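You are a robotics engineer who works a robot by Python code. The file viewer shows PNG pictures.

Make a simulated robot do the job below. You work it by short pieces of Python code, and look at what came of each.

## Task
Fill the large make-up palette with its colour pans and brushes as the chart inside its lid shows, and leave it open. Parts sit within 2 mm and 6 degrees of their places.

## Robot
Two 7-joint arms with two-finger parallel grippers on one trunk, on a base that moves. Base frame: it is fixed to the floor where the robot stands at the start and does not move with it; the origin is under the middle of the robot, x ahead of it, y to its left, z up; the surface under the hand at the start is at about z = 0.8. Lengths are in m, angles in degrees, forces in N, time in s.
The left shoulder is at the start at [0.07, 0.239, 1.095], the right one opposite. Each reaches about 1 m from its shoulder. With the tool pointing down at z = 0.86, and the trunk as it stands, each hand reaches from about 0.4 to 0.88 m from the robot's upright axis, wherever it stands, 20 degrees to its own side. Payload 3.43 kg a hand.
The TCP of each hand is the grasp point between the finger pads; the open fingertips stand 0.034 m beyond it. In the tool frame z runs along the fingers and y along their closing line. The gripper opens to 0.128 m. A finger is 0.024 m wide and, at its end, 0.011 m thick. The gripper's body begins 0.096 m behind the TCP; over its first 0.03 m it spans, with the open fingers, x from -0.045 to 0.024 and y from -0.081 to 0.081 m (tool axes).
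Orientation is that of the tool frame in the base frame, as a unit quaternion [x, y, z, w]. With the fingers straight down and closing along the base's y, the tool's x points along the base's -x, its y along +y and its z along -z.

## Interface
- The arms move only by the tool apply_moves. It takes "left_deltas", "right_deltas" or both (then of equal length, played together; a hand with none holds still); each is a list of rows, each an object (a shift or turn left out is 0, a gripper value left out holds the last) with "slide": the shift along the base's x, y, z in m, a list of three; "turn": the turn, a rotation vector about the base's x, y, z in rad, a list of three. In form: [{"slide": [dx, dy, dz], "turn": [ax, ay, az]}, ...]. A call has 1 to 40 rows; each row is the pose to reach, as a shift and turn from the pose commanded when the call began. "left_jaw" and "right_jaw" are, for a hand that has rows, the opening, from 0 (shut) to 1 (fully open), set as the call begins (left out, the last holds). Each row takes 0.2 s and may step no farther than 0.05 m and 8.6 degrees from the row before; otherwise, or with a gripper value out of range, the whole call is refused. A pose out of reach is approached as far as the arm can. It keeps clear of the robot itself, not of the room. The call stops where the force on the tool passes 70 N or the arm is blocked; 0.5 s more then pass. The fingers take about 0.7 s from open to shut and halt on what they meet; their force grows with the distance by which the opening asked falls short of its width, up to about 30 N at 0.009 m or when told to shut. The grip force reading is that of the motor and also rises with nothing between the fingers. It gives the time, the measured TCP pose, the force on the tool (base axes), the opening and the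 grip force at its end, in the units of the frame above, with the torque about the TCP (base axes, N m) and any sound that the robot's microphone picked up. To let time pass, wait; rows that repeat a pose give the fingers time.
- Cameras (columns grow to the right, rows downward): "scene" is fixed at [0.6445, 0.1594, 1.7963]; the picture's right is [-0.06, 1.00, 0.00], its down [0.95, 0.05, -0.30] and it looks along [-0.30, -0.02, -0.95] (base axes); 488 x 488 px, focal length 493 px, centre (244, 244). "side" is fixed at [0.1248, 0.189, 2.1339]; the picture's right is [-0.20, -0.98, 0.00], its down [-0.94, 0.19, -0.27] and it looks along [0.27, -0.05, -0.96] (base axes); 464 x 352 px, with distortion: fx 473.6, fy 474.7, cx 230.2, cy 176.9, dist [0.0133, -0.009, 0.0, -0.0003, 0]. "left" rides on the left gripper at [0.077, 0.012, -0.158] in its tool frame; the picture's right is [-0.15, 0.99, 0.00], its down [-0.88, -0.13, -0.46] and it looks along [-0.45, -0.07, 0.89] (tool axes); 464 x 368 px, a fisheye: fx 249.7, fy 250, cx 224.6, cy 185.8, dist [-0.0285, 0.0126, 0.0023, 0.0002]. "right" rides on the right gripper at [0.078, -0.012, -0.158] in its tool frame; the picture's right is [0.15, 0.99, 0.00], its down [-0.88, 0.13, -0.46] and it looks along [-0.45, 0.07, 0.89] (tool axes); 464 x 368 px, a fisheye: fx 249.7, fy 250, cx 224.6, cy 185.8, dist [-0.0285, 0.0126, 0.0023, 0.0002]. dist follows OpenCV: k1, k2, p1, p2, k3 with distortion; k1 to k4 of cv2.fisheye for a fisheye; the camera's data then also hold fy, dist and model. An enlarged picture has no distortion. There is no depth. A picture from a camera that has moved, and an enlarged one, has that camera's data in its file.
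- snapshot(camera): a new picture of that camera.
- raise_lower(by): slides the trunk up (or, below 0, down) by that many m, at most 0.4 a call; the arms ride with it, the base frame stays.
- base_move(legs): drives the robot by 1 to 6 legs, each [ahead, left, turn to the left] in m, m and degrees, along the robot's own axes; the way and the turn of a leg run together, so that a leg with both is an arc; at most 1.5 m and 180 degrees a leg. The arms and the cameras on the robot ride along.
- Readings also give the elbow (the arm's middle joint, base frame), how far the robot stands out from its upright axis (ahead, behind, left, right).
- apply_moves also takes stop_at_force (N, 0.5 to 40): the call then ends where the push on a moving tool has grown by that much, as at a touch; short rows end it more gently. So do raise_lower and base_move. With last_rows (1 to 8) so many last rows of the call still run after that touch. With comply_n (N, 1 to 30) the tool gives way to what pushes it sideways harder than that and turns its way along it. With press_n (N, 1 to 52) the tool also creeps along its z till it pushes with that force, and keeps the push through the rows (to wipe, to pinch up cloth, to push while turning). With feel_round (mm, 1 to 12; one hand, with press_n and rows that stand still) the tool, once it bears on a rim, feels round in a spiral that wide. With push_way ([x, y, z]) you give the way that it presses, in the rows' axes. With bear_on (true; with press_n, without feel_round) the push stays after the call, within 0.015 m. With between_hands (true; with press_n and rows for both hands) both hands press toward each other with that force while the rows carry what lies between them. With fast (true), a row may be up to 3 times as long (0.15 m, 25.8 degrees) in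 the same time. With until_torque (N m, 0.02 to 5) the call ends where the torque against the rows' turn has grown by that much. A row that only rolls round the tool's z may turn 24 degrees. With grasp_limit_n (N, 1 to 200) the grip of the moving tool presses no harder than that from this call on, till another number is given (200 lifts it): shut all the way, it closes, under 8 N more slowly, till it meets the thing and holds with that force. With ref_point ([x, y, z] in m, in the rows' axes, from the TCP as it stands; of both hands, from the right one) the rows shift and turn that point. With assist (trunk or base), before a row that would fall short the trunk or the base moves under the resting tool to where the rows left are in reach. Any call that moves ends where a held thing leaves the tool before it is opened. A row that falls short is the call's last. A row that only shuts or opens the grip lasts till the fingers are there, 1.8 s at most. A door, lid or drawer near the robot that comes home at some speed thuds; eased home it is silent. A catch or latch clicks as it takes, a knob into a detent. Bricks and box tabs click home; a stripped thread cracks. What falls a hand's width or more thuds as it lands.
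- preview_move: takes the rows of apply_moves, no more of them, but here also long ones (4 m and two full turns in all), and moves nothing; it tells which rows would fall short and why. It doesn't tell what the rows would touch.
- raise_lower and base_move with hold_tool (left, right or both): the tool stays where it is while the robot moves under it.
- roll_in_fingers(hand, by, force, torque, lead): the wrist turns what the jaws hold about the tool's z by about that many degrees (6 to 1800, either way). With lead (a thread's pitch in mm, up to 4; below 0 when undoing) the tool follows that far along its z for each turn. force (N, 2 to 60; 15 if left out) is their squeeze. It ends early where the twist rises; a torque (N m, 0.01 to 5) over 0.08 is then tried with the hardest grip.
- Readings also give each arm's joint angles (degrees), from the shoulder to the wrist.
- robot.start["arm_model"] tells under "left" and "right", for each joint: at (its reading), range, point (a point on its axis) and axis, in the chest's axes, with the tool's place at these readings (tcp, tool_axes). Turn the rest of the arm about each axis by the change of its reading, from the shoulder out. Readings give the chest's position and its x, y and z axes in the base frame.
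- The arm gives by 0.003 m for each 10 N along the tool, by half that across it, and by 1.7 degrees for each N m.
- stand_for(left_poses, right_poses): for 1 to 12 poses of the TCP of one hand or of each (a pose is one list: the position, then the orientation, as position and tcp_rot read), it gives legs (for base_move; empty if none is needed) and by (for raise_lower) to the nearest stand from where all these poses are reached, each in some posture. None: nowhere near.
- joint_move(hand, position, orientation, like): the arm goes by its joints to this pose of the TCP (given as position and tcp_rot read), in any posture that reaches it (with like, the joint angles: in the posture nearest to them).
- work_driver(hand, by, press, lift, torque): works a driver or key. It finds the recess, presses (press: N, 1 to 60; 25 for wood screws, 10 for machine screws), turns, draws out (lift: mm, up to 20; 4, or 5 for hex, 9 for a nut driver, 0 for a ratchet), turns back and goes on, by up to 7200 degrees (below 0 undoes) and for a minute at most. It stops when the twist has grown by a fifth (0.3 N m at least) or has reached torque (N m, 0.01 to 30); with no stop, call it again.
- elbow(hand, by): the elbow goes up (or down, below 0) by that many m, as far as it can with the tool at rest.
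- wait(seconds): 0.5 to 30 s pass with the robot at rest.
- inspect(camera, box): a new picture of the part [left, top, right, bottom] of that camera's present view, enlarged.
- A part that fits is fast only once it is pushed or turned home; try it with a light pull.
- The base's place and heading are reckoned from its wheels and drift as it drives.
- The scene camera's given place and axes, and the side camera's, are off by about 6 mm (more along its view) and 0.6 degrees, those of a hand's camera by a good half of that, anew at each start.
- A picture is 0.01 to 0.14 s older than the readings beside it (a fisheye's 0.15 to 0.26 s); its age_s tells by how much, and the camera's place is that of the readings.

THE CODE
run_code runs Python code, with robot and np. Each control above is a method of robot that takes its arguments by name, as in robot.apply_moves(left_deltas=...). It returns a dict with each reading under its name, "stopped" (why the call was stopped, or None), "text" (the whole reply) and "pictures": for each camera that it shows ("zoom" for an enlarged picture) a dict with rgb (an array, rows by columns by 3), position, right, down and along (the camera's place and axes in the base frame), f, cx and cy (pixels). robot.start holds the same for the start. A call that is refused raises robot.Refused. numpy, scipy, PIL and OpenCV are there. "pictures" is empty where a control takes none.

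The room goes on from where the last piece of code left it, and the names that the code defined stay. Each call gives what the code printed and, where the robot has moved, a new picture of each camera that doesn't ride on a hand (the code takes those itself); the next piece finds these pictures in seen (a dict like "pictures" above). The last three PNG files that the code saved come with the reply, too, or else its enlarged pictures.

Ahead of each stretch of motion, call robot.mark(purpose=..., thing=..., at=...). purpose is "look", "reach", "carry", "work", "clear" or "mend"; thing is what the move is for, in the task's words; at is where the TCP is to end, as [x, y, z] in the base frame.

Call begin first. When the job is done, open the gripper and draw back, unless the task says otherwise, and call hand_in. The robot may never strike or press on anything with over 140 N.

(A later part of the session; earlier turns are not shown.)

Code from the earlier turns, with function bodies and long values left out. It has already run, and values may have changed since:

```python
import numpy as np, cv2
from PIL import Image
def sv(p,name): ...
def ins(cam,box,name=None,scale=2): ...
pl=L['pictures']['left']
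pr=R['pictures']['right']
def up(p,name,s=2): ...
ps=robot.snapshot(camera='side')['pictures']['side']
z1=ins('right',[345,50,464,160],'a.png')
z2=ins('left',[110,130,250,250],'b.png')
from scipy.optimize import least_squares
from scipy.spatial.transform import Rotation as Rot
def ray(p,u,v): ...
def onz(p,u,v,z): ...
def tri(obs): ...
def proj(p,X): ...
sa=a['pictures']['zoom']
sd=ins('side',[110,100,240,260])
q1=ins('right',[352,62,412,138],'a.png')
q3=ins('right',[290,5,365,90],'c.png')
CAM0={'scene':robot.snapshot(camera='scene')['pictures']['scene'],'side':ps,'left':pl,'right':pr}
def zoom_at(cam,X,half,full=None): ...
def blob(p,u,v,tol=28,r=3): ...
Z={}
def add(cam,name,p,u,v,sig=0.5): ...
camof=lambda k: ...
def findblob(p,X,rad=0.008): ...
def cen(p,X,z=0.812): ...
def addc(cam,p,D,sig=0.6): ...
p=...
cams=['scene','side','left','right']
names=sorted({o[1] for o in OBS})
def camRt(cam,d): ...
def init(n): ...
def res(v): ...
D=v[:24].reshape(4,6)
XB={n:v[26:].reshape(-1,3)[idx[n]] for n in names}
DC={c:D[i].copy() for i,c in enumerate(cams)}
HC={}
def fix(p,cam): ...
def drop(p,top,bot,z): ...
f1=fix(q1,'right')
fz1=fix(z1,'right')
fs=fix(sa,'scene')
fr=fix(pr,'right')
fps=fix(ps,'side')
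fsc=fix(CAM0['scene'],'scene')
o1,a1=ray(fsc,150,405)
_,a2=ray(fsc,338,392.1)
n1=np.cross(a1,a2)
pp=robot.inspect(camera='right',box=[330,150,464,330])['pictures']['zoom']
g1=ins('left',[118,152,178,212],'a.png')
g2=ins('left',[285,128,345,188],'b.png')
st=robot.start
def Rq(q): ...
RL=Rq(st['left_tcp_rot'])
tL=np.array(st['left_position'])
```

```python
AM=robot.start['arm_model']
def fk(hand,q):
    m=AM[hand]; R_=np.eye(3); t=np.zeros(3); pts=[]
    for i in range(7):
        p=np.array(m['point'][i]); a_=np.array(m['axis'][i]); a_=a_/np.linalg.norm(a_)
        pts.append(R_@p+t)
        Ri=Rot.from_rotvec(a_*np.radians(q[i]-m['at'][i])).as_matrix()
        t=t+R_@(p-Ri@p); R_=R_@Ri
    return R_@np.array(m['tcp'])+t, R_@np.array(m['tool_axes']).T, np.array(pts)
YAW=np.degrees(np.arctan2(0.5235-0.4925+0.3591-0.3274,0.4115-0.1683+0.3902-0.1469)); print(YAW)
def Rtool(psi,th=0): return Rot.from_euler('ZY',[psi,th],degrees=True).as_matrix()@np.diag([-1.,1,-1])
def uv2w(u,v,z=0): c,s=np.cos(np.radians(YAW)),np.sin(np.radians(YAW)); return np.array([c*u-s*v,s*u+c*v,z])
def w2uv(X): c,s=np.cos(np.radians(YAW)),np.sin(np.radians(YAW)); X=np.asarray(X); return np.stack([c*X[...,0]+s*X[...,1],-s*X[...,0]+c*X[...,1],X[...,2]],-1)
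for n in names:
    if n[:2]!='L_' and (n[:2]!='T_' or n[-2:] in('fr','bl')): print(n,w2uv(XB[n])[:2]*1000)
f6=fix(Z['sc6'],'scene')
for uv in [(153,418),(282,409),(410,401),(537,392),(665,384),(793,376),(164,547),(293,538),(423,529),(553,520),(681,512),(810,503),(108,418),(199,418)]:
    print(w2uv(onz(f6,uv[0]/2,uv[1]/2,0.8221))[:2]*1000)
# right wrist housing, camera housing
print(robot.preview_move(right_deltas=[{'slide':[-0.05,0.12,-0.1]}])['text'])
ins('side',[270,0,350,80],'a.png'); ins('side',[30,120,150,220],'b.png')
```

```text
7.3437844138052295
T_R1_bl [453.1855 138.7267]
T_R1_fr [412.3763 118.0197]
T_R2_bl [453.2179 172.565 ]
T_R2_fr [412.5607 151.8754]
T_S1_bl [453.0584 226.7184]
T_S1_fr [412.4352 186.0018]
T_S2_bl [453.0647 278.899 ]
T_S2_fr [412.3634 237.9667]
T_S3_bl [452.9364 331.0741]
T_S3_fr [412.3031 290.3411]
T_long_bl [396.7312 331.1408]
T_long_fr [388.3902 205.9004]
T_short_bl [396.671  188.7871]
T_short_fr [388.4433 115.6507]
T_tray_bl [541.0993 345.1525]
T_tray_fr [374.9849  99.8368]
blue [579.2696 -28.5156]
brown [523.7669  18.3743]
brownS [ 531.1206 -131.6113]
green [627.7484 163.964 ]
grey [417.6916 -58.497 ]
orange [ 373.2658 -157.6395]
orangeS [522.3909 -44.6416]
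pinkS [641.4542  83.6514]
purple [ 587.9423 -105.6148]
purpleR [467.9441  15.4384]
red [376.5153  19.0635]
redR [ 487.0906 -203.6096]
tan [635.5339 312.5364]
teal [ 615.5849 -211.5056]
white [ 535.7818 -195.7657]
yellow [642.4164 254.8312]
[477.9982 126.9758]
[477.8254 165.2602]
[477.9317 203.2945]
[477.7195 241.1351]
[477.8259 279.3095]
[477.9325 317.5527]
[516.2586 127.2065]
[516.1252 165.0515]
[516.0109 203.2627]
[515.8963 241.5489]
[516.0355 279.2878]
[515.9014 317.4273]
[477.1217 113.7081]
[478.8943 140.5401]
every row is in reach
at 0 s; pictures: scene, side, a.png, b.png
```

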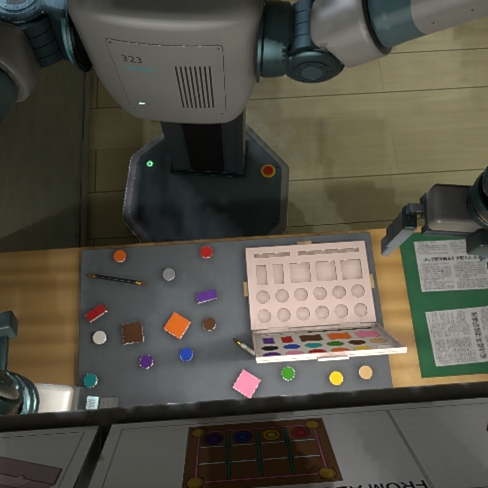

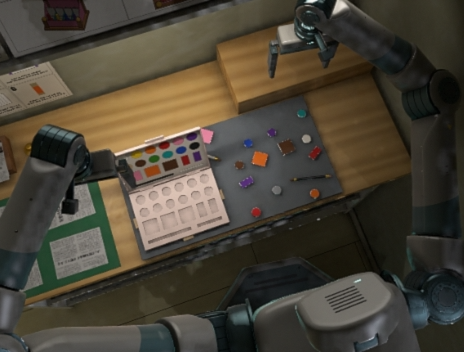

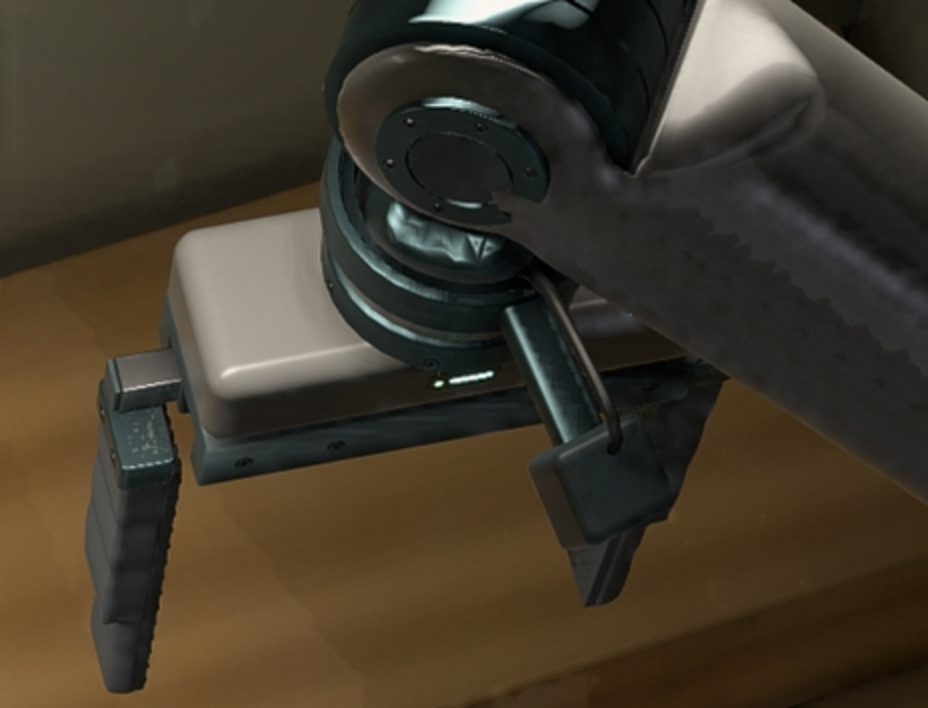

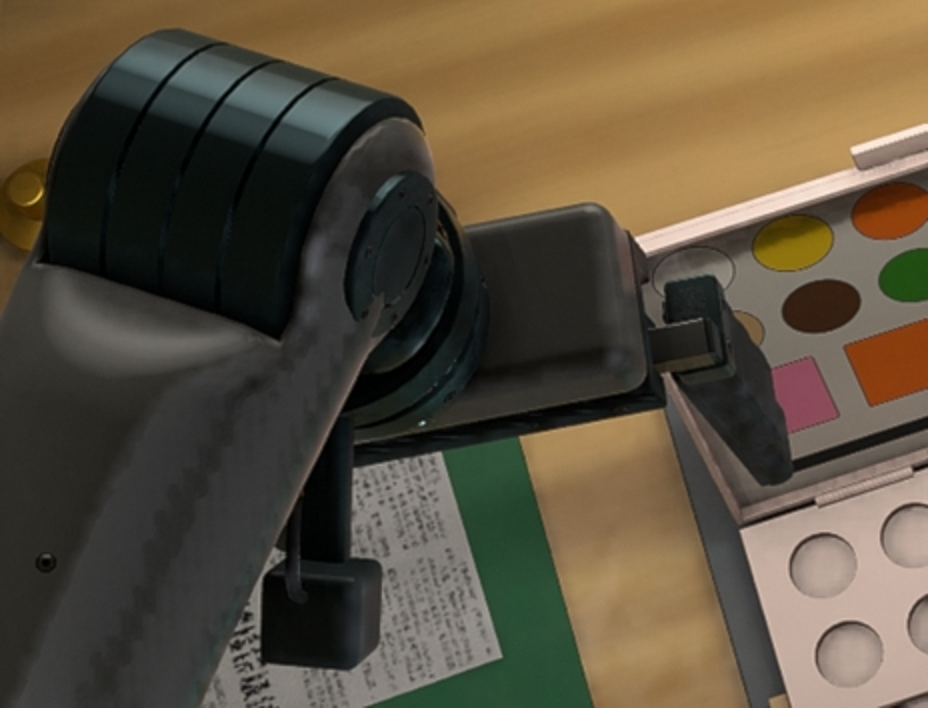

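```python
def boxpts(lo,hi,s=0.004):
    ax=[np.linspace(l,h,max(2,int(np.ceil((h-l)/s))+1)) for l,h in zip(lo,hi)]
    G=np.stack(np.meshgrid(*ax,indexing='ij'),-1).reshape(-1,3)
    return G[(np.isclose(G,lo)|np.isclose(G,hi)).any(1)]
_gc={}
def gpts(hand,gap):
    k=(hand,round(gap,4))
    if k in _gc: return _gc[k]
    P=[];sy=1 if hand=='left' else -1
    for s in(1,-1):
        for z0,z1_,t in((0.0,0.034,0.011),(-0.1,0.0,0.017)):
            B=boxpts([-0.012,gap/2,z0],[0.012,gap/2+t,z1_]);B[:,1]*=s;P.append(B)
    F=np.vstack(P)
    P=[boxpts([-0.025,-0.064,-0.17],[0.025,0.064,-0.096],0.006),boxpts([-0.045,-0.025,-0.16],[-0.024,0.025,-0.096],0.006),
       boxpts([0.064,sy*0.012-0.016,-0.188],[0.1,sy*0.012+0.016,-0.15],0.006),boxpts([0.03,sy*0.01-0.012,-0.19],[0.07,sy*0.01+0.012,-0.163],0.006)]
    an=np.linspace(0,2*np.pi,36)
    for z in np.arange(-0.2,-0.155,0.008): P.append(np.c_[0.038*np.cos(an),0.038*np.sin(an),z+0*an])
    for e in np.linspace(-1.4,1.4,12): P.append(np.c_[0.055*np.cos(e)*np.cos(an),0.055*np.cos(e)*np.sin(an),-0.236+0.055*np.sin(e)+0*an])
    _gc[k]=(F,np.vstack(P)); return _gc[k]
def sdbox(P,lo,hi):
    lo=np.array(lo);hi=np.array(hi); q=np.abs(P-(lo+hi)/2)-(hi-lo)/2
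    return np.linalg.norm(np.maximum(q,0),axis=1)+np.minimum(q.max(1),0)
LA=np.radians(22.6)
def lid_d(Puv):
    d=Puv-[0.5411,0,0.8221]; s=d[:,0]*np.sin(LA)+d[:,2]*np.cos(LA); n=d[:,0]*np.cos(LA)-d[:,2]*np.sin(LA)
    Q=np.c_[n,Puv[:,1],s]
    return np.minimum(sdbox(Q,[0,0.0995,0],[0.009,0.3455,0.168]),sdbox(Q,[0.0,0.197,0.16],[0.01,0.248,0.179]))
def clear(hand,tcp_uv,psi,th,gap):
    F,B=gpts(hand,gap); R_=Rtool(psi,th)
    return lid_d(F@R_.T+tcp_uv).min(),lid_d(B@R_.T+tcp_uv).min()
def tcp_for(c,zc,psi,th):
    # lowest point of the finger ends at height zc, over c (for a leaned tool: the low corner 2.5 mm past c)
    R_=Rtool(psi,th); x=0 if abs(th)<1 else -np.sign(th)*(0.012-0.0025 if abs(th)>12 else 0.012-0.0025*12/abs(th) if abs(th)>2.5 else 0)
    tip=np.array([x,0,0.034]); t=np.r_[c[:2],0]-R_@tip
    low=min((R_@[s*0.012,0,0.034])[2] for s in(1,-1)); t[2]=zc-low; return t
behind={'green':(0.6277,0.164),'yellow':(0.6424,0.2548),'tan':(0.6355,0.3125),'black':(0.5858,0.1506),'pink':(0.593,0.211),'pinkS':(0.6415,0.0837)}
for n,c_ in behind.items():
    print(n)
    for psi in(-75,-60,-45,-30,-15,0,15,30,45,60,90):
        out=[]
        for sg,off in((1,0),(-1,180)):
            best=None
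            for th in range(0,46):
                t=tcp_for(c_,0.8145,psi+off,sg*th); f,b=clear('right',t,psi+off,sg*th,0.036 if n!='pinkS' else 0.05)
                if f>0.005 and b>0.010: best=th;break
            out.append(best)
        print('  ',psi,out,end=';')
    print()
```

```text
green
   -75 [44, 44];   -60 [38, 38];   -45 [32, 32];   -30 [24, 25];   -15 [18, 22];   0 [13, 19];   15 [19, 22];   30 [25, 25];   45 [34, 34];   60 [None, None];   90 [None, None];
yellow
   -75 [None, None];   -60 [37, 37];   -45 [26, 26];   -30 [19, 19];   -15 [13, 17];   0 [7, 15];   15 [12, 16];   30 [19, 19];   45 [26, 26];   60 [37, 37];   90 [None, None];
tan
   -75 [None, None];   -60 [42, 42];   -45 [30, 30];   -30 [22, 22];   -15 [16, 19];   0 [10, 17];   15 [12, 19];   30 [16, 21];   45 [20, 24];   60 [25, 28];   90 [34, 40];
black
   -75 [None, None];   -60 [None, None];   -45 [None, None];   -30 [None, None];   -15 [32, 39];   0 [27, 36];   15 [35, 39];   30 [None, None];   45 [None, None];   60 [None, None];   90 [None, None];
pink
   -75 [None, None];   -60 [None, None];   -45 [None, None];   -30 [40, 40];   -15 [32, 36];   0 [25, 33];   15 [32, 36];   30 [40, 40];   45 [None, None];   60 [None, None];   90 [None, None];
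pinkS
   -75 [8, 17];   -60 [5, 14];   -45 [2, 13];   -30 [2, 13];   -15 [2, 13];   0 [5, 14];   15 [13, 17];   30 [19, 19];   45 [27, 27];   60 [38, 38];   90 [None, None];
at 0 s; pictures: none, as the robot has not moved
```

```python
WU={1:0.5160,2:0.4779}; WV=lambda k:0.1271+0.0381*k
wells={'purple':(WU[1],WV(0)),'pink':(WU[1],WV(1)),'red':(WU[1],WV(2)),'orange':(WU[1],WV(3)),'yellow':(WU[1],WV(4)),'white':(WU[1],WV(5)),
'black':(WU[2],WV(0)),'blue':(WU[2],WV(1)),'teal':(WU[2],WV(2)),'green':(WU[2],WV(3)),'brown':(WU[2],WV(4)),'tan':(WU[2],WV(5)),
'purpleR':(0.4328,0.1284),'redR':(0.4328,0.1622),'brownS':(0.4327,0.2063),'orangeS':(0.4327,0.2584),'pinkS':(0.4327,0.3106),'long':(0.3925,0.2685),'short':(0.3925,0.1522)}
for n,th in(('green',15),('yellow',9),('tan',12),('black',28),('pink',27),('red',0)):
    print(n,[(psi,round(1000*min(clear('right',tcp_for(wells[n],0.8235,psi,th),psi,th,0.03)))) for psi in(-180,-150,-135,-120,-105,-90,-75,-60,-45,-30,-15,0,15,30,60,90,120,150)])
def iks(hand,pos,R_,base=(0,0),h=1.095,n=25,seed=0):
    m=AM[hand]; lo,hi=np.array(m['range']).T; rng=np.random.default_rng(seed); out=[]
    tgt=np.array(pos)-[base[0]+0.0037,base[1],h]
    def f(q):
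        t,Rr,_=fk(hand,q); return np.r_[(t-tgt)*1000,Rot.from_matrix(Rr@R_.T).as_rotvec()*300]
    for i in range(n):
        q0=np.clip(np.array(m['at'])+rng.normal(0,40,7),lo+1,hi-1)
        s=least_squares(f,q0,bounds=(lo,hi),max_nfev=40)
        if s.cost<0.5: out.append((np.min(np.minimum(s.x-lo,hi-s.x)),s.x,fk(hand,s.x)[2][3]+[base[0],base[1],h]))
    return sorted(out,key=lambda o:-o[0])
import time; t0=time.time()
tests=[('black pick',behind['black'],0,28),('black place',wells['black'],-70,28),('pink pick',behind['pink'],0,27),('pink place',wells['pink'],-130,27),('tan pick',behind['tan'],0,12),('white place',wells['white'],0,0),('red',(0.3765,0.019),0,0),('short',wells['short'],90,0),('long',wells['long'],90,0)]
for nm,c_,psi,th in tests:
    t=uv2w(*tcp_for(c_,0.815,psi,th))
    for hand in('right','left'):
        o=iks(hand,t,Rtool(psi+YAW,th),base=(-0.02,0.2),n=4)
        print(nm,hand,(round(o[0][0]),o[0][1].round(0),o[0][2].round(2)) if o else None)
print(time.time()-t0)
```

```text
green [(-180, 43), (-150, 33), (-135, 31), (-120, 31), (-105, 34), (-90, 37), (-75, 37), (-60, 32), (-45, 32), (-30, 37), (-15, 37), (0, 41), (15, 37), (30, 37), (60, 32), (90, 37), (120, 31), (150, 33)]
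yellow [(-180, 6), (-150, -3), (-135, -4), (-120, -4), (-105, -3), (-90, 0), (-75, 0), (-60, 1), (-45, 5), (-30, 9), (-15, 15), (0, 19), (15, 15), (30, 9), (60, 1), (90, 0), (120, -4), (150, -3)]
tan [(-180, 43), (-150, 33), (-135, 31), (-120, 31), (-105, 33), (-90, 37), (-75, 37), (-60, 36), (-45, 37), (-30, 44), (-15, 44), (0, 48), (15, 44), (30, 43), (60, 36), (90, 37), (120, 31), (150, 33)]
black [(-180, 46), (-150, 36), (-135, 34), (-120, 34), (-105, 36), (-90, 37), (-75, 35), (-60, 16), (-45, 10), (-30, 9), (-15, 4), (0, 6), (15, 4), (30, 9), (60, 15), (90, 37), (120, 34), (150, 36)]
pink [(-180, 10), (-150, 1), (-135, -2), (-120, -2), (-105, 0), (-90, 0), (-75, -4), (-60, -4), (-45, -4), (-30, -4), (-15, -4), (0, -5), (15, -5), (30, -5), (60, -4), (90, 0), (120, -2), (150, 1)]
red [(-180, 13), (-150, 2), (-135, -1), (-120, -3), (-105, -2), (-90, 0), (-75, -2), (-60, -3), (-45, -1), (-30, 2), (-15, 7), (0, 13), (15, 7), (30, 2), (60, -3), (90, 0), (120, -3), (150, 2)]
black pick right None
black pick left (6, array([  79.,   13.,  -76.,   71.,  102., -109.,   70.]), array([0.46, 0.5 , 1.02]))
black place right (30, array([ 93.,  32., -99., 114., 108., -60., 138.]), array([ 0.43, -0.24,  1.11]))
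black place left (5, array([  89.,    2.,  -95.,   91.,  103., -110.,   29.]), array([0.48, 0.42, 1.09]))
pink pick right (9, array([  85.,   -5.,  -87.,   54.,  106., -106.,   55.]), array([0.47, 0.03, 1.06]))
pink pick left (0, array([  74.,   19.,  -67.,   77.,   97., -115.,   69.]), array([0.45, 0.55, 0.99]))
pink place right None
pink place left None
tan pick right (6, array([ 86., -17., -85.,  45.,  93., -99.,  55.]), array([0.45, 0.12, 1.07]))
tan pick left (13, array([  81.,   34.,  -78.,   91.,   93., -102.,   64.]), array([0.41, 0.65, 1.04]))
white place right (16, array([ 90.,  -7., -92.,  89.,  90., -88.,  88.]), array([0.47, 0.04, 1.1 ]))
white place left (4, array([  66.,   39.,  -61.,  124.,   82., -111.,   86.]), array([0.37, 0.68, 0.97]))
red right (5, array([  71.,   34.,  -70.,  139.,   86., -108.,   95.]), array([ 0.4 , -0.25,  0.98]))
red left (21, array([ 91.,  -2., -92., 111.,  90., -87., 121.]), array([0.47, 0.39, 1.1 ]))
short right (12, array([  78.,   14.,  -80.,  128.,   85., -103.,   15.]), array([ 0.46, -0.11,  1.01]))
short left (0, array([ 142.,  -15., -146.,  129.,  141.,  -15.,  172.]), array([0.32, 0.31, 1.4 ]))
long right (22, array([ 90.,  -1., -92., 115.,  89., -89.,  19.]), array([0.47, 0.  , 1.09]))
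long left None
18.990256547927856
at 0 s; pictures: none, as the robot has not moved
```

```python
t0R=np.array(st['right_position']); R0R=Rq(st['right_tcp_rot'])
def prev(seq,sh):
    rows=[]
    for c_,z,psi,th in seq:
        t=uv2w(*tcp_for(c_,z,psi,th))-sh
        rows.append({'slide':list(map(float,t-t0R)),'turn':list(map(float,Rot.from_matrix(Rtool(psi+YAW,th)@R0R.T).as_rotvec()))})
    return robot.preview_move(right_deltas=rows)['text']
seqA=[((0.579,-0.028),0.815,0,0),((0.615,-0.21),0.815,0,0),(wells['white'],0.82,0,0),((0.373,-0.158),0.815,0,0),((0.376,0.019),0.815,0,0),(wells['pinkS'],0.82,0,0),(wells['long'],0.82,90,0),(wells['short'],0.82,90,0)]
seqB=[((0.579,-0.028),0.85,0,0),(behind['black'],0.815,0,28),(behind['pink'],0.815,0,27),(behind['tan'],0.815,0,12),((0.66,0.03),0.86,0,27),((0.55,0.0),0.86,60,27),((0.5,0.05),0.86,120,27),(wells['pink'],0.82,175,27)]
for sh in([0,0.25,0],[0,0.25,0.1],[-0.03,0.25,0.1],[-0.03,0.25,0.18],[0,0.2,0.15]):
    print(sh); print('  A',prev(seqA,np.array(sh))); print('  B',prev(seqB,np.array(sh)))
```

```text
[0, 0.25, 0]
  A right hand would fall short: row 5 (row 5: joint 4 at its end (1 is at the shoulder); short by 0.077 m and 0.0 degrees; another posture of the arm reaches the last pose; with assist the robot looks for a place from which the rows are in reach)
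  B right hand would fall short: row 8 (row 8: joint 6, 7 at its end (1 is at the shoulder); short by 0.033 m and 87.0 degrees; another posture of the arm reaches the last pose; with assist the robot looks for a place from which the rows are in reach)
[0, 0.25, 0.1]
  A every row is in reach
  B right hand would fall short: row 8 (row 8: joint 6, 7 at its end (1 is at the shoulder); short by 0.026 m and 69.0 degrees; another posture of the arm reaches the last pose; with assist the robot looks for a place from which the rows are in reach)
[-0.03, 0.25, 0.1]
  A every row is in reach
  B right hand would fall short: row 8 (row 8: joint 6, 7 at its end (1 is at the shoulder); short by 0.023 m and 61.0 degrees; another posture of the arm reaches the last pose; with assist the robot looks for a place from which the rows are in reach)
[-0.03, 0.25, 0.18]
  A every row is in reach
  B right hand would fall short: row 8 (row 8: the arm would meet the robot's body; short by 0.01 m and 26.0 degrees; another posture of the arm reaches the last pose; with assist the robot looks for a place from which the rows are in reach)
[0, 0.2, 0.15]
  A every row is in reach
  B right hand would fall short: row 8 (row 8: the arm would meet the robot's body; short by 0.014 m and 37.0 degrees; another posture of the arm reaches the last pose; with assist the robot looks for a place from which the rows are in reach)
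at 0 s; pictures: scene, side
```

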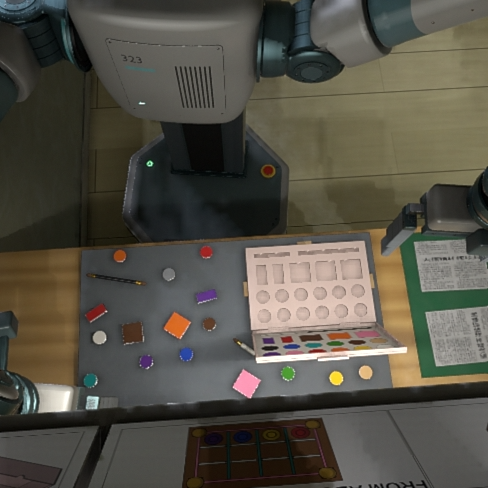

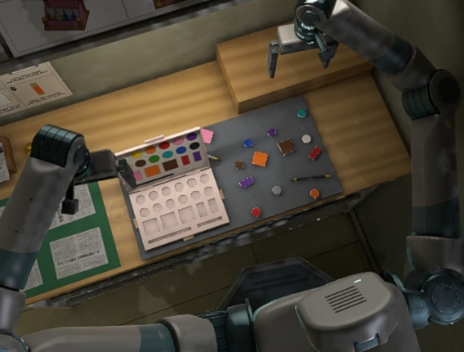

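```python
seqB[-1]=(wells['pink'],0.82,168,27)
for sh in([0,0.25,0.1],[-0.03,0.25,0.1],[-0.02,0.25,0.15],[-0.03,0.25,0.18]):
    print(sh); print('  B',prev(seqB,np.array(sh)))
# own IK along the family of elbow places, for the poses that matter
for nm,c_,psi,th in[('black pick',behind['black'],0,28),('pink place',wells['pink'],170,27),('orange',(0.373,-0.158),0,0),('teal',(0.615,-0.21),0,0),('red',(0.376,0.019),0,0)]:
    o=iks('right',uv2w(*tcp_for(c_,0.815,psi,th)),Rtool(psi+YAW,th),base=(-0.02,0.25),h=1.23,n=8)
    print(nm); [print('   ',round(k[0]),k[1].round(0),k[2].round(2)) for k in o[:3]]
```

```text
[0, 0.25, 0.1]
  B every row is in reach
[-0.03, 0.25, 0.1]
  B every row is in reach
[-0.02, 0.25, 0.15]
  B every row is in reach
[-0.03, 0.25, 0.18]
  B every row is in reach
black pick
pink place
    21 [  75.   18. -104.  123.   43.  -92.  -68.] [ 0.45 -0.09  1.12]
    21 [  83.   15. -112.  123.   46.  -86.  -61.] [ 0.46 -0.07  1.16]
    20 [  72.   18. -101.  123.   42.  -95.  -70.] [ 0.44 -0.09  1.1 ]
orange
    14 [ 71.  71. -95. 130.  70. -77.  55.] [ 0.21 -0.38  1.17]
    13 [  91.   68. -120.  131.   71.  -68.   59.] [ 0.23 -0.38  1.22]
teal
    42 [  83.   48. -102.   83.   87.  -73.   28.] [ 0.35 -0.29  1.19]
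    36 [ 76.  49. -90.  83.  82. -79.  27.] [ 0.34 -0.29  1.16]
    20 [ 57.  45. -57.  83.  66. -95.  23.] [ 0.33 -0.27  1.07]
red
    8 [ 62.  45. -86. 136.  65. -93.  82.] [ 0.34 -0.27  1.08]
    8 [  49.   43.  -69.  136.   63. -104.   77.] [ 0.31 -0.26  1.02]
    8 [ 72.  45. -98. 136.  66. -85.  86.] [ 0.36 -0.27  1.13]
at 0 s; pictures: scene, side
```

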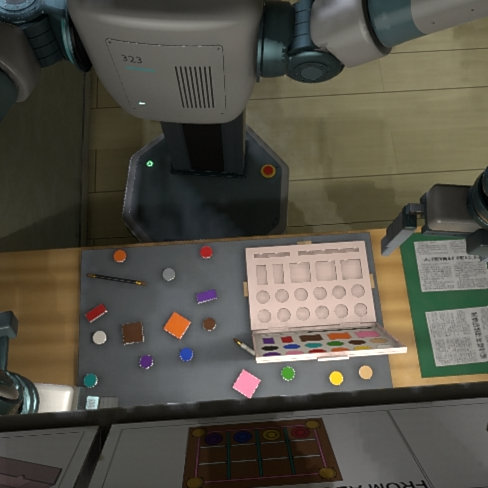

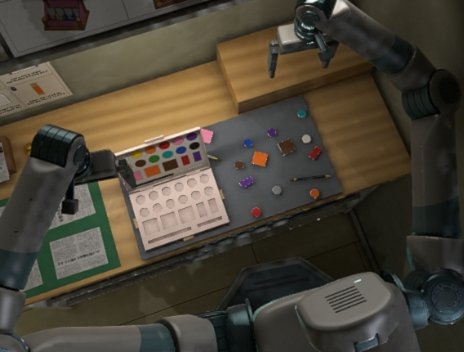

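```python
def ik_near(hand,pos,R_,q0,base,h,w=0.02):
    m=AM[hand]; lo,hi=np.array(m['range']).T; tgt=np.array(pos)-[base[0]+0.0037,base[1],h]; q0=np.clip(q0,lo+.5,hi-.5)
    def f(q):
        t,Rr,_=fk(hand,q); return np.r_[(t-tgt)*1000,Rot.from_matrix(Rr@R_.T).as_rotvec()*300,w*(q-q0)]
    s=least_squares(f,q0,bounds=(lo,hi),max_nfev=200); return np.linalg.norm(s.fun[:6]),s.x,fk(hand,s.x)[2][3]+[base[0],base[1],h]
for nm,c_,psi,th in[('black pick',behind['black'],0,28),('pink pick',behind['pink'],0,27),('tan',behind['tan'],0,12),('pink place',wells['pink'],170,27),('orange',(0.373,-0.158),0,0),('teal',(0.615,-0.21),0,0),('red',(0.376,0.019),0,0),('short',wells['short'],90,0),('long',wells['long'],90,0),('pinkS',wells['pinkS'],0,0)]:
    e,q,el=ik_near('right',uv2w(*tcp_for(c_,0.815,psi,th)),Rtool(psi+YAW,th),np.array([80,30,-95,100,85,-80,50-psi*0.7]),(-0.04,0.30),1.21)
    print(nm,round(e,2),q.round(0),el.round(2))
print(behind['black'],tcp_for(behind['black'],0.815,0,28))
for sh in([-0.04,0.3,0.11],):
    print(sh); print('  A',prev(seqA,np.array(sh))); print('  B',prev(seqB,np.array(sh)))
```

```text
black pick 0.01 [  78.   12.  -93.   62.  102. -100.   44.] [0.44 0.   1.12]
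pink pick 0.01 [  78.    5.  -92.   57.  101. -100.   46.] [0.45 0.05 1.12]
tan 0.01 [ 79.  -4. -93.  56.  92. -89.  53.] [0.44 0.12 1.13]
pink place 0.01 [  81.   24. -107.  125.   46.  -87.  -70.] [ 0.42 -0.09  1.14]
orange 0.01 [ 78.  75. -98. 125.  76. -76.  45.] [ 0.16 -0.35  1.18]
teal 0.01 [ 80.  50. -94.  75.  87. -78.  19.] [ 0.32 -0.25  1.16]
red 0.01 [ 76.  53. -97. 135.  71. -83.  77.] [ 0.3  -0.26  1.14]
short 0.01 [ 77.  31. -99. 130.  72. -85.   4.] [ 0.4  -0.13  1.12]
long 0.01 [ 77.  13. -99. 122.  73. -87.  13.] [ 0.44 -0.01  1.11]
pinkS 0.01 [ 76.   8. -96. 112.  75. -88.  98.] [0.44 0.03 1.11]
(0.5858, 0.1506) [0.5934 0.1506 0.8507]
[-0.04, 0.3, 0.11]
  A every row is in reach
  B every row is in reach
at 0 s; pictures: scene, side
```

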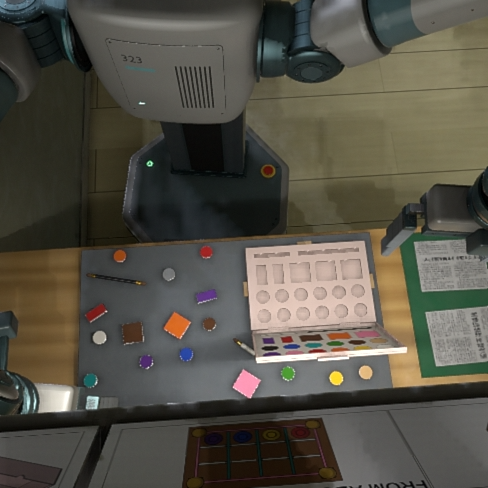

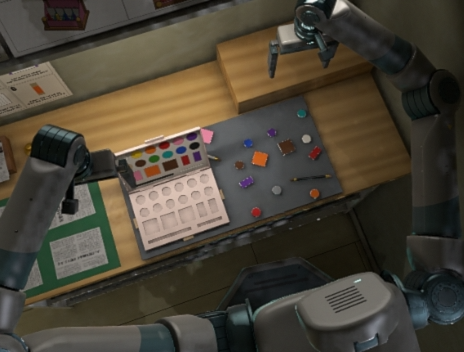

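```python
from scipy.spatial.transform import Slerp
S=dict(robot.start)
def cur(): return np.array(S['right_position']),Rq(S['right_tcp_rot'])
def show(r):
    t,R_=np.array(r['right_position']),Rq(r['right_tcp_rot']); e=Rot.from_matrix(R_@np.diag([-1.,1,-1])).as_euler('ZYX',degrees=True)
    print('t=%.1f'%r['time'],'stop:',r['stopped'],'pos',t,'uv',(w2uv(t)*1000).round(1),'psi,th,roll',(e-[YAW,0,0]).round(2),'F',r['right_force'],'gap',r['right_finger_gap'],r['right_finger_force'],'\n   q',r['right_joint angles'],'elb',r['right_elbow'],'chest',r['chest position'],[l for l in r['text'].split('\n') if 'sound' in l.lower() or 'short' in l])
def upd(r):
    global S; S=r; show(r); return r
def smooth(W,rad=0.03):
    # W: rows of [x,y,z,psi,th]; corners rounded by quadratic Bezier
    W=np.array(W,float); sc=np.array([1,1,1,0.0056,0.0056]); out=[W[0]]
    for i in range(1,len(W)-1):
        a_,b_,c_=W[i-1],W[i],W[i+1]; l1=np.linalg.norm((a_-b_)*sc); l2=np.linalg.norm((c_-b_)*sc)
        p=b_+(a_-b_)*min(rad/l1,0.5 if i>1 else 0.6); q=b_+(c_-b_)*min(rad/l2,0.5 if i<len(W)-2 else 0.6)
        for s in np.linspace(0,1,9): out.append((1-s)**2*p+2*s*(1-s)*b_+s*s*q)
    out.append(W[-1]); return np.array(out),sc
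def sample(W,vmax=0.04,acc=0.012,rad=0.03,vend=0.003):
    Pp,sc=smooth(W,rad); dP=np.diff(Pp,axis=0)*sc
    d=np.r_[0,np.cumsum(np.maximum(np.linalg.norm(dP[:,:3],axis=1),np.linalg.norm(dP[:,3:],axis=1))+1e-9)]; Lg=d[-1]
    for n in range(1,200):
        i=np.arange(n); v=np.minimum(np.minimum(acc*(i+0.6),vend+acc*0.8*(n-1-i)),vmax)
        if v.sum()>=Lg: break
    s=np.cumsum(v)/v.sum()*Lg
    return np.stack([np.interp(s,d,Pp[:,k]) for k in range(5)],1)
def here():
    t,R_=cur(); e=Rot.from_matrix(R_@np.diag([-1.,1,-1])).as_euler('ZYX',degrees=True); psi=e[0]-YAW
    if psi<-130: psi+=360
    return np.r_[w2uv(t),psi,e[1]]
def rows_for(Q):
    t,R_=cur(); rows=[]
    for q in Q:
        rows.append({'slide':[float(x) for x in uv2w(*q[:3])-t],'turn':[float(x) for x in Rot.from_matrix(Rtool(q[3]+YAW,q[4])@R_.T).as_rotvec()]})
    return rows
def go(W,gap=None,vmax=0.04,acc=0.012,rad=0.03,vend=0.003,dry=False,**kw):
    Q=sample([here()]+[list(w) for w in W],vmax,acc,rad,vend); rows=rows_for(Q)
    if dry: return Q,robot.preview_move(right_deltas=rows)['text']
    if gap is not None: kw['right_jaw']=float(gap/0.128)
    return upd(robot.apply_moves(right_deltas=rows,**kw))
def mark(p,thing,q): robot.mark(purpose=p,thing=thing,at=[float(x) for x in uv2w(*q[:3])])
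print(here())
W=[[0.648,-0.115,1.02,-5,0],[0.579,-0.0285,0.905,0,0]]
Q,tx=go(W,dry=True); print(len(Q),tx)
mark('reach','blue round pan',W[-1])
r=go(W,gap=0.042,rad=0.05); print(r['text'])
```

```text
[ 0.6557 -0.1798  1.0704 -7.344   0.1146]
10 every row is in reach
t=3.1 stop: None pos [0.5777 0.0431 0.9058] uv [578.5 -31.1 905.8] psi,th,roll [ 0.11 -0.24  0.1 ] F [-0.8, 0.0, -0.2] gap 0.0423 0.0 
   q [94.4, 10.8, -88.0, 93.0, 94.0, -92.3, 75.0] elb [0.4967, -0.2869, 1.1306] chest [0.0038, 0.0018, 1.0924] []
time: 3.1
left_position: [0.4336, 0.4164, 1.1495]
left_tcp_rot: [-0.001, 1.0, -0.001, 0.0]
left_force: [-0.2, -0.4, 0.3]
left_wrist_torque: [0.01, 0.05, 0.03]
left_finger_gap: 0.1279
left_finger_force: 0.0
left_joint angles: [-5.0, 129.9, 22.1, 110.1, 132.1, -88.5, 29.4]
left_elbow: [0.1258, 0.5586, 1.3737]
right_position: [0.5777, 0.0431, 0.9058]
right_tcp_rot: [-0.065, 0.998, 0.001, 0.002]
right_force: [-0.8, 0.0, -0.2]
right_wrist_torque: [-0.04, 0.02, 0.0]
right_finger_gap: 0.0423
right_finger_force: 0.0
right_joint angles: [94.4, 10.8, -88.0, 93.0, 94.0, -92.3, 75.0]
right_elbow: [0.4967, -0.2869, 1.1306]
right joints allow a turn about the tool's z of: [100.0, -240.0]
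trunk travel left (down, up): [-0.575, 0.365]
robot x, y, heading: [0.0008, 0.0009, -0.0]
stands out: [0.624, 0.299, 0.65, 0.346]
chest position: [0.0038, 0.0018, 1.0924]
chest axes: [[1.0, 0.0, -0.0035], [0.0, 1.0, -0.0016], [0.0035, 0.0016, 1.0]]
at 3 s; pictures: scene, side
```

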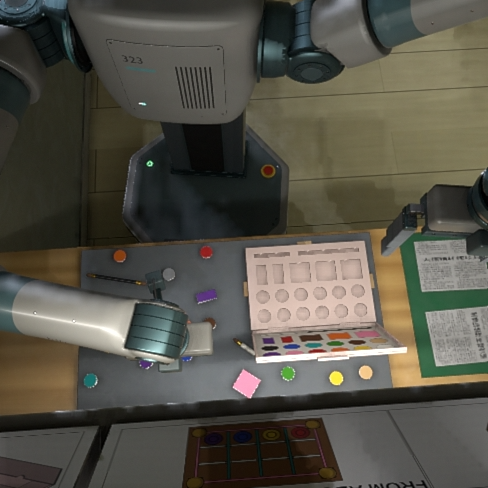

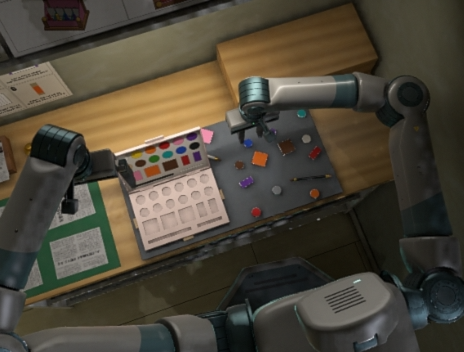

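```python
full=robot.snapshot(camera='right')['pictures']['right']; up(full,'a.png')
V1={'S':S,'full':full,'z':{}}
ff=fix(full,'right')
for n in('blue','brown','orangeS','purpleR','pinkS','green','purple','brownS','white','teal','grey','redR'):
    u,v=proj(ff,XB[n])[0]; print(n,round(u),round(v),end='; ')
    if 30<u<434 and 25<v<250: V1['z'][n]=zoom_at('right',XB[n],38,ff)
up(V1['z']['blue'],'b.png')
V1['z']['lid']=robot.inspect(camera='right',box=[300,40,464,220])['pictures']['zoom']; up(V1['z']['lid'],'c.png')
```

```text
blue 226 145; brown 280 101; orangeS 218 88; purpleR 288 47; pinkS 308 208; green 363 205; purple 153 143; brownS 133 89; white 81 91; teal 72 157; grey 220 -13; redR 77 48;
at 3 s; pictures: a.png, b.png, c.png
```

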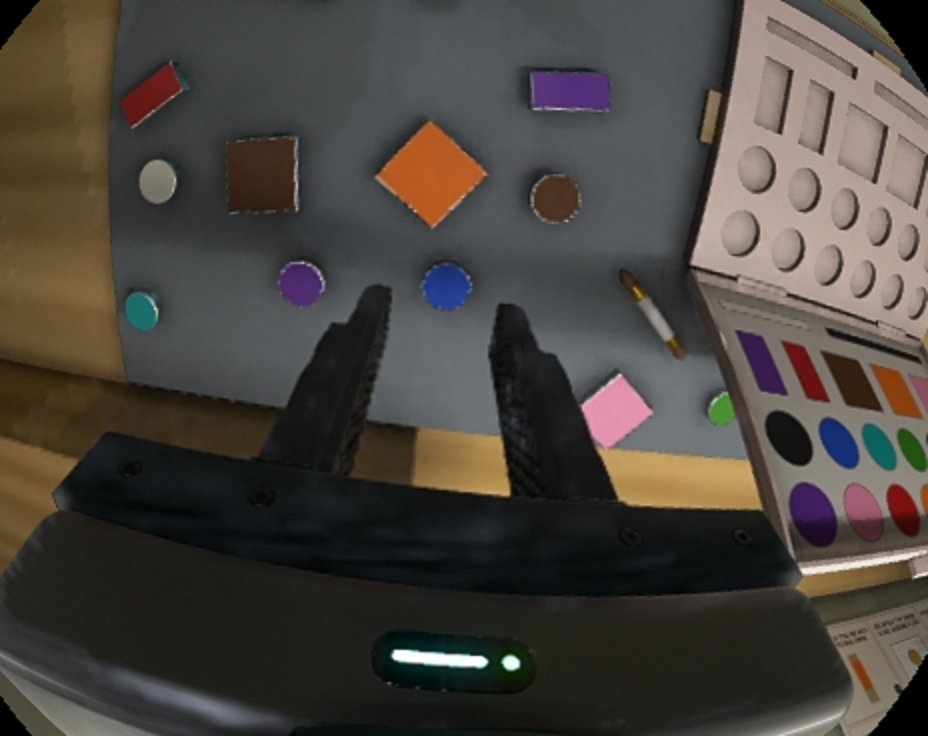

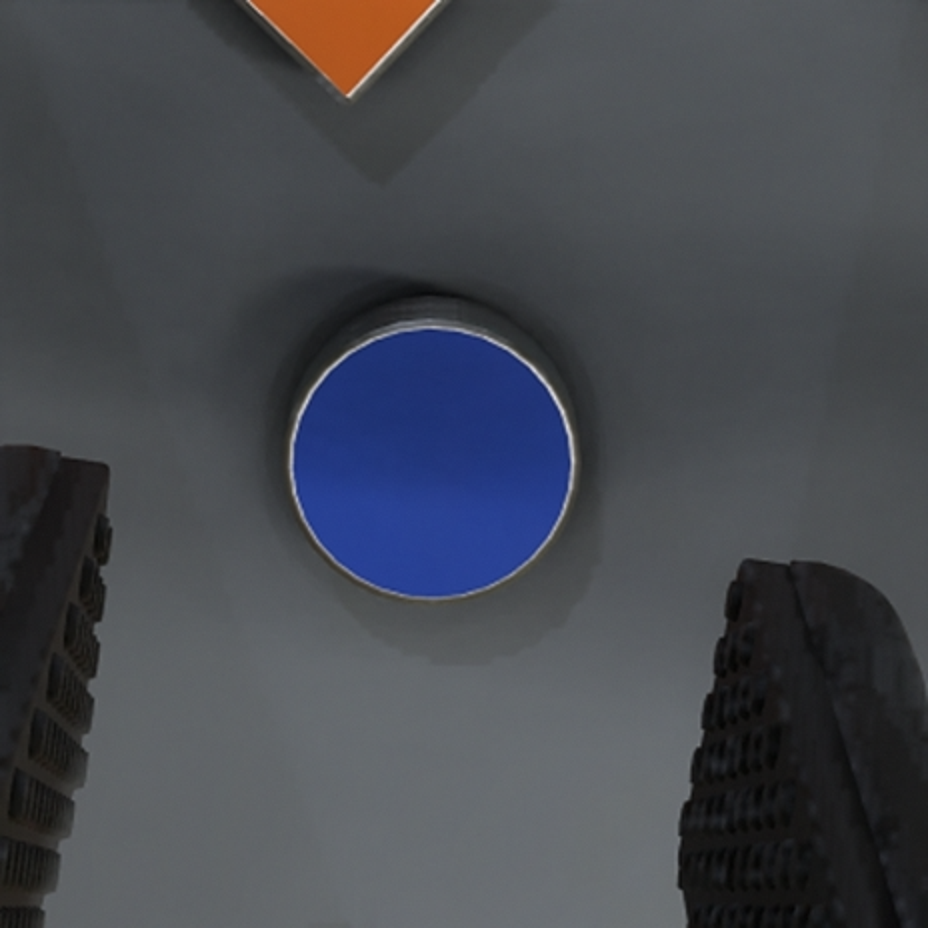

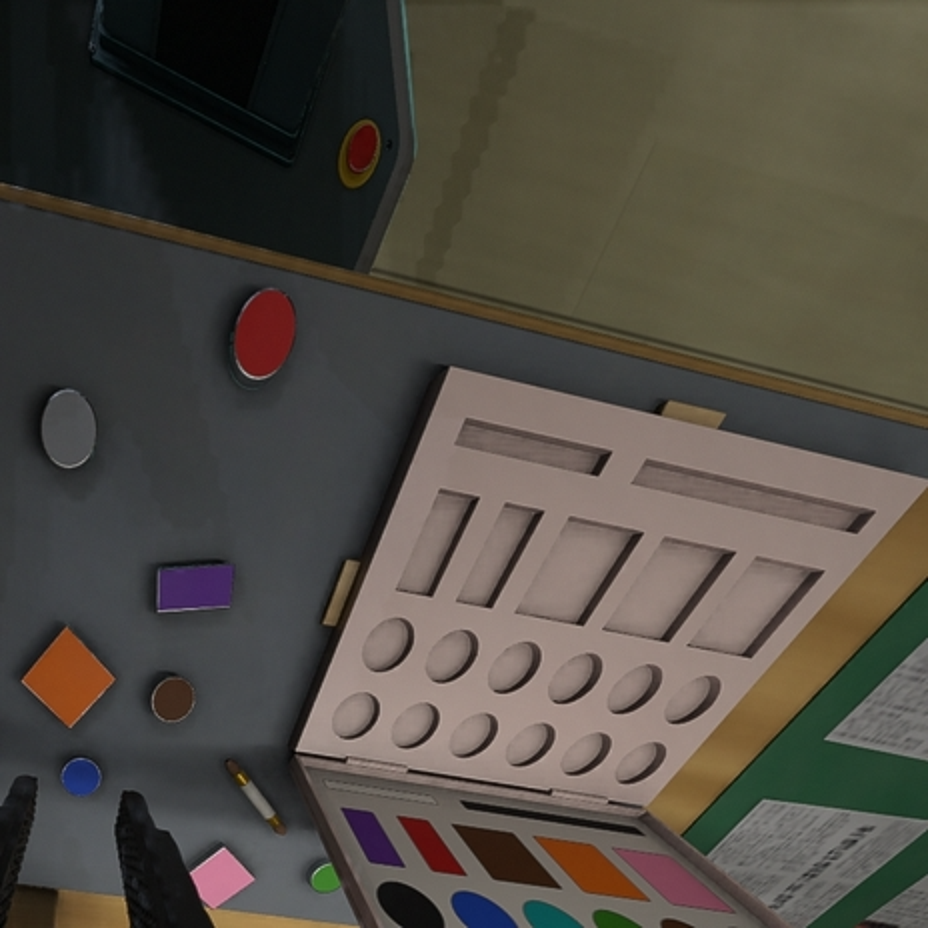

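```python
from scipy.ndimage import map_coordinates, gaussian_filter1d
def W3(U): 
    U=np.atleast_2d(U); c,s=np.cos(np.radians(YAW)),np.sin(np.radians(YAW)); return np.c_[c*U[:,0]-s*U[:,1],s*U[:,0]+c*U[:,1],U[:,2]]
def outline(shape,n=64):
    if np.isscalar(shape):
        a_=np.linspace(0,2*np.pi,n,endpoint=False); N=np.c_[np.cos(a_),np.sin(a_)]; return N*shape/2,N
    a_,b_=shape[0]/2,shape[1]/2; P=[];N=[]
    for s in(1,-1):
        for t in np.linspace(-1,1,n//4): P.append([s*a_,t*(b_-0.002)]);N.append([s,0])
        for t in np.linspace(-1,1,n//4): P.append([t*(a_-0.002),s*b_]);N.append([0,s])
    return np.array(P),np.array(N,float)
def R2(a_): a_=np.radians(a_); return np.array([[np.cos(a_),-np.sin(a_)],[np.sin(a_),np.cos(a_)]])
def fit_outline(p,shape,c,z,yaw=0,inside=True,rng=(0.003,0.0012,0.0007),thr=None,free=True,mask=None,draw=None):
    img=p['rgb'].astype(np.float32); c=np.array(c[:2],float); P,N=outline(shape); grow=0.0; H,Wd=img.shape[:2]
    for rg in rng:
        Pw=c+(P+N*grow)@R2(yaw).T; Nw=N@R2(yaw).T; ts=np.arange(-rg-0.0003,rg+0.0003,0.00004)*(1 if inside else -1)
        G=Pw[:,None]+Nw[:,None]*ts[None,:,None]; px=proj(p,W3(np.c_[G.reshape(-1,2),np.full(G.shape[0]*G.shape[1],z)]))-0.5
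        prof=np.stack([map_coordinates(img[...,k],[px[:,1],px[:,0]],order=1,cval=np.nan) for k in range(3)],-1).reshape(len(P),len(ts),3)
        g=np.linalg.norm(gaussian_filter1d(prof,2.5,axis=1,order=1),axis=2); E=[];I=[]
        for i in range(len(P)):
            gi=g[i]
            if np.isnan(gi).any() or (mask is not None and not mask(Pw[i])): continue
            th=max(0.35*gi.max(),thr or 0.35); pk=[j for j in range(4,len(ts)-4) if gi[j]>=th and gi[j]>=gi[j-1] and gi[j]>gi[j+1]]
            if pk: E.append(Pw[i]+Nw[i]*ts[pk[0]]); I.append(i)
        if len(E)<8: return None
        E=np.array(E);I=np.array(I)
        def f(x):
            q=(E-x[:2]/1000)@R2(x[2]); g_=x[3]/1000 if free else 0
            r=(np.linalg.norm(q,axis=1)-shape/2-g_) if np.isscalar(shape) else ((q-P[I])*N[I]).sum(1)-g_
            return np.r_[r*1000,1e-3*(x[2]-yaw),1e-3*x[3]]
        s=least_squares(f,np.r_[c*1000,yaw,grow*1000],loss='soft_l1',f_scale=0.2); s=least_squares(f,s.x,loss='cauchy',f_scale=0.12)
        c=s.x[:2]/1000; yaw=s.x[2]; grow=s.x[3]/1000 if free else 0
    inl=np.abs(s.fun[:-2])<0.25
    if draw is not None:
        for e,k in zip(proj(p,W3(np.c_[E,np.full(len(E),z)])),inl): cv2.circle(draw,(int(e[0]*2),int(e[1]*2)),2,(0,255,0) if k else (255,0,0),-1)
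    return dict(c=c,yaw=yaw,grow=grow,n=int(inl.sum()),rms=float(np.sqrt(np.mean(s.fun[:-2][inl]**2))) if inl.any() else 9,z=z)
def big(p): return cv2.resize(p['rgb'],None,fx=2,fy=2,interpolation=cv2.INTER_CUBIC)
def fmt(r): return None if r is None else 'c=%s yaw=%.2f grow=%.2f n=%d rms=%.2f'%((r['c']*1000).round(2),r['yaw'],r['grow']*1000,r['n'],r['rms'])
def shape_of(n): return (0.0378,0.0378) if n[-1]=='S' else (0.0378,0.0178) if n[-1]=='R' else 0.024
PU={n:w2uv(XB[n]) for n in names if n[:2] not in('T_','L_')}
def yaw_guess(n):
    for k,p in list(V1['z'].items())+[(n,q1)]:
        if k==n:
            p=fix(p,'right'); m,_=blob(p,*proj(p,XB[n])[0],tol=30); ys,xs=np.nonzero(m)
            U=np.array([w2uv(onz(p,x+.5,y+.5,0.819))[:2] for x,y in zip(xs[::7],ys[::7])]); (cx,cy),(w,h),an=cv2.minAreaRect((U*1000).astype(np.float32))
            return an if w>=h else an-90
PY={n:(yaw_guess(n) if n[-1] in'SR' else 0) for n in PU}; print(PY)
for n,p in V1['z'].items():
    p=fix(p,'right'); im=big(p); r=fit_outline(p,shape_of(n),PU[n],0.819,PY[n],draw=im); print(n,(PU[n][:2]*1000).round(1),fmt(r))
    if n in('blue','pinkS'): Image.fromarray(im).save('a.png' if n=='blue' else 'b.png')
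pb=fix(V1['z']['blue'],'right'); print(drop(pb,(432,320),(434,295),0.819))
V1['z']['wells']=robot.inspect(camera='right',box=[355,65,425,135])['pictures']['zoom']
p=fix(V1['z']['wells'],'right'); im=big(p)
for n in('black','blue','purple','pink'): print('well',n,np.array(wells[n])*1000,fmt(fit_outline(p,0.0269,wells[n],0.8221,inside=False,draw=im)))
Image.fromarray(im).save('c.png')
```

```text
{'blue': 0, 'brown': 0, 'brownS': 86.2729263305664, 'green': 0, 'grey': 0, 'orange': 0, 'orangeS': 54.438140869140625, 'pinkS': -36.281185150146484, 'purple': 0, 'purpleR': -77.91714382171631, 'red': 0, 'redR': -58.536643981933594, 'tan': 0, 'teal': 0, 'white': 0, 'yellow': 0}
blue [579.3 -28.5] c=[578.73 -30.88] yaw=-0.01 grow=0.21 n=64 rms=0.03
brown [523.8  18.4] c=[523.08  16.16] yaw=0.01 grow=0.20 n=64 rms=0.01
orangeS [522.4 -44.6] c=[521.54 -47.18] yaw=54.58 grow=0.18 n=63 rms=0.04
purpleR [467.9  15.4] c=[466.73  13.07] yaw=-77.74 grow=0.19 n=57 rms=0.06
pinkS [641.5  83.7] c=[641.07  82.14] yaw=-36.30 grow=0.34 n=52 rms=0.09
green [627.7 164. ] c=[627.28 162.91] yaw=-0.03 grow=0.28 n=45 rms=0.09
purple [ 587.9 -105.6] c=[ 587.51 -108.35] yaw=0.01 grow=0.20 n=64 rms=0.03
brownS [ 531.1 -131.6] c=[ 530.41 -134.49] yaw=95.50 grow=0.18 n=64 rms=0.03
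white [ 535.8 -195.8] c=[ 535.29 -199.12] yaw=0.05 grow=0.35 n=60 rms=0.09
teal [ 615.6 -211.5] c=[ 615.55 -214.86] yaw=-0.06 grow=0.30 n=61 rms=0.09
redR [ 487.1 -203.6] c=[ 486.28 -206.9 ] yaw=-58.46 grow=0.18 n=61 rms=0.05
Traceback (most recent call last):
  File "code21", line 49, in <module>
    p=fix(p,'right'); im=big(p); r=fit_outline(p,shape_of(n),PU[n],0.819,PY[n],draw=im); print(n,(PU[n][:2]*1000).round(1),fmt(r))
                                                             ~~^^^
KeyError: 'lid'
at 3 s; pictures: a.png, b.png
```

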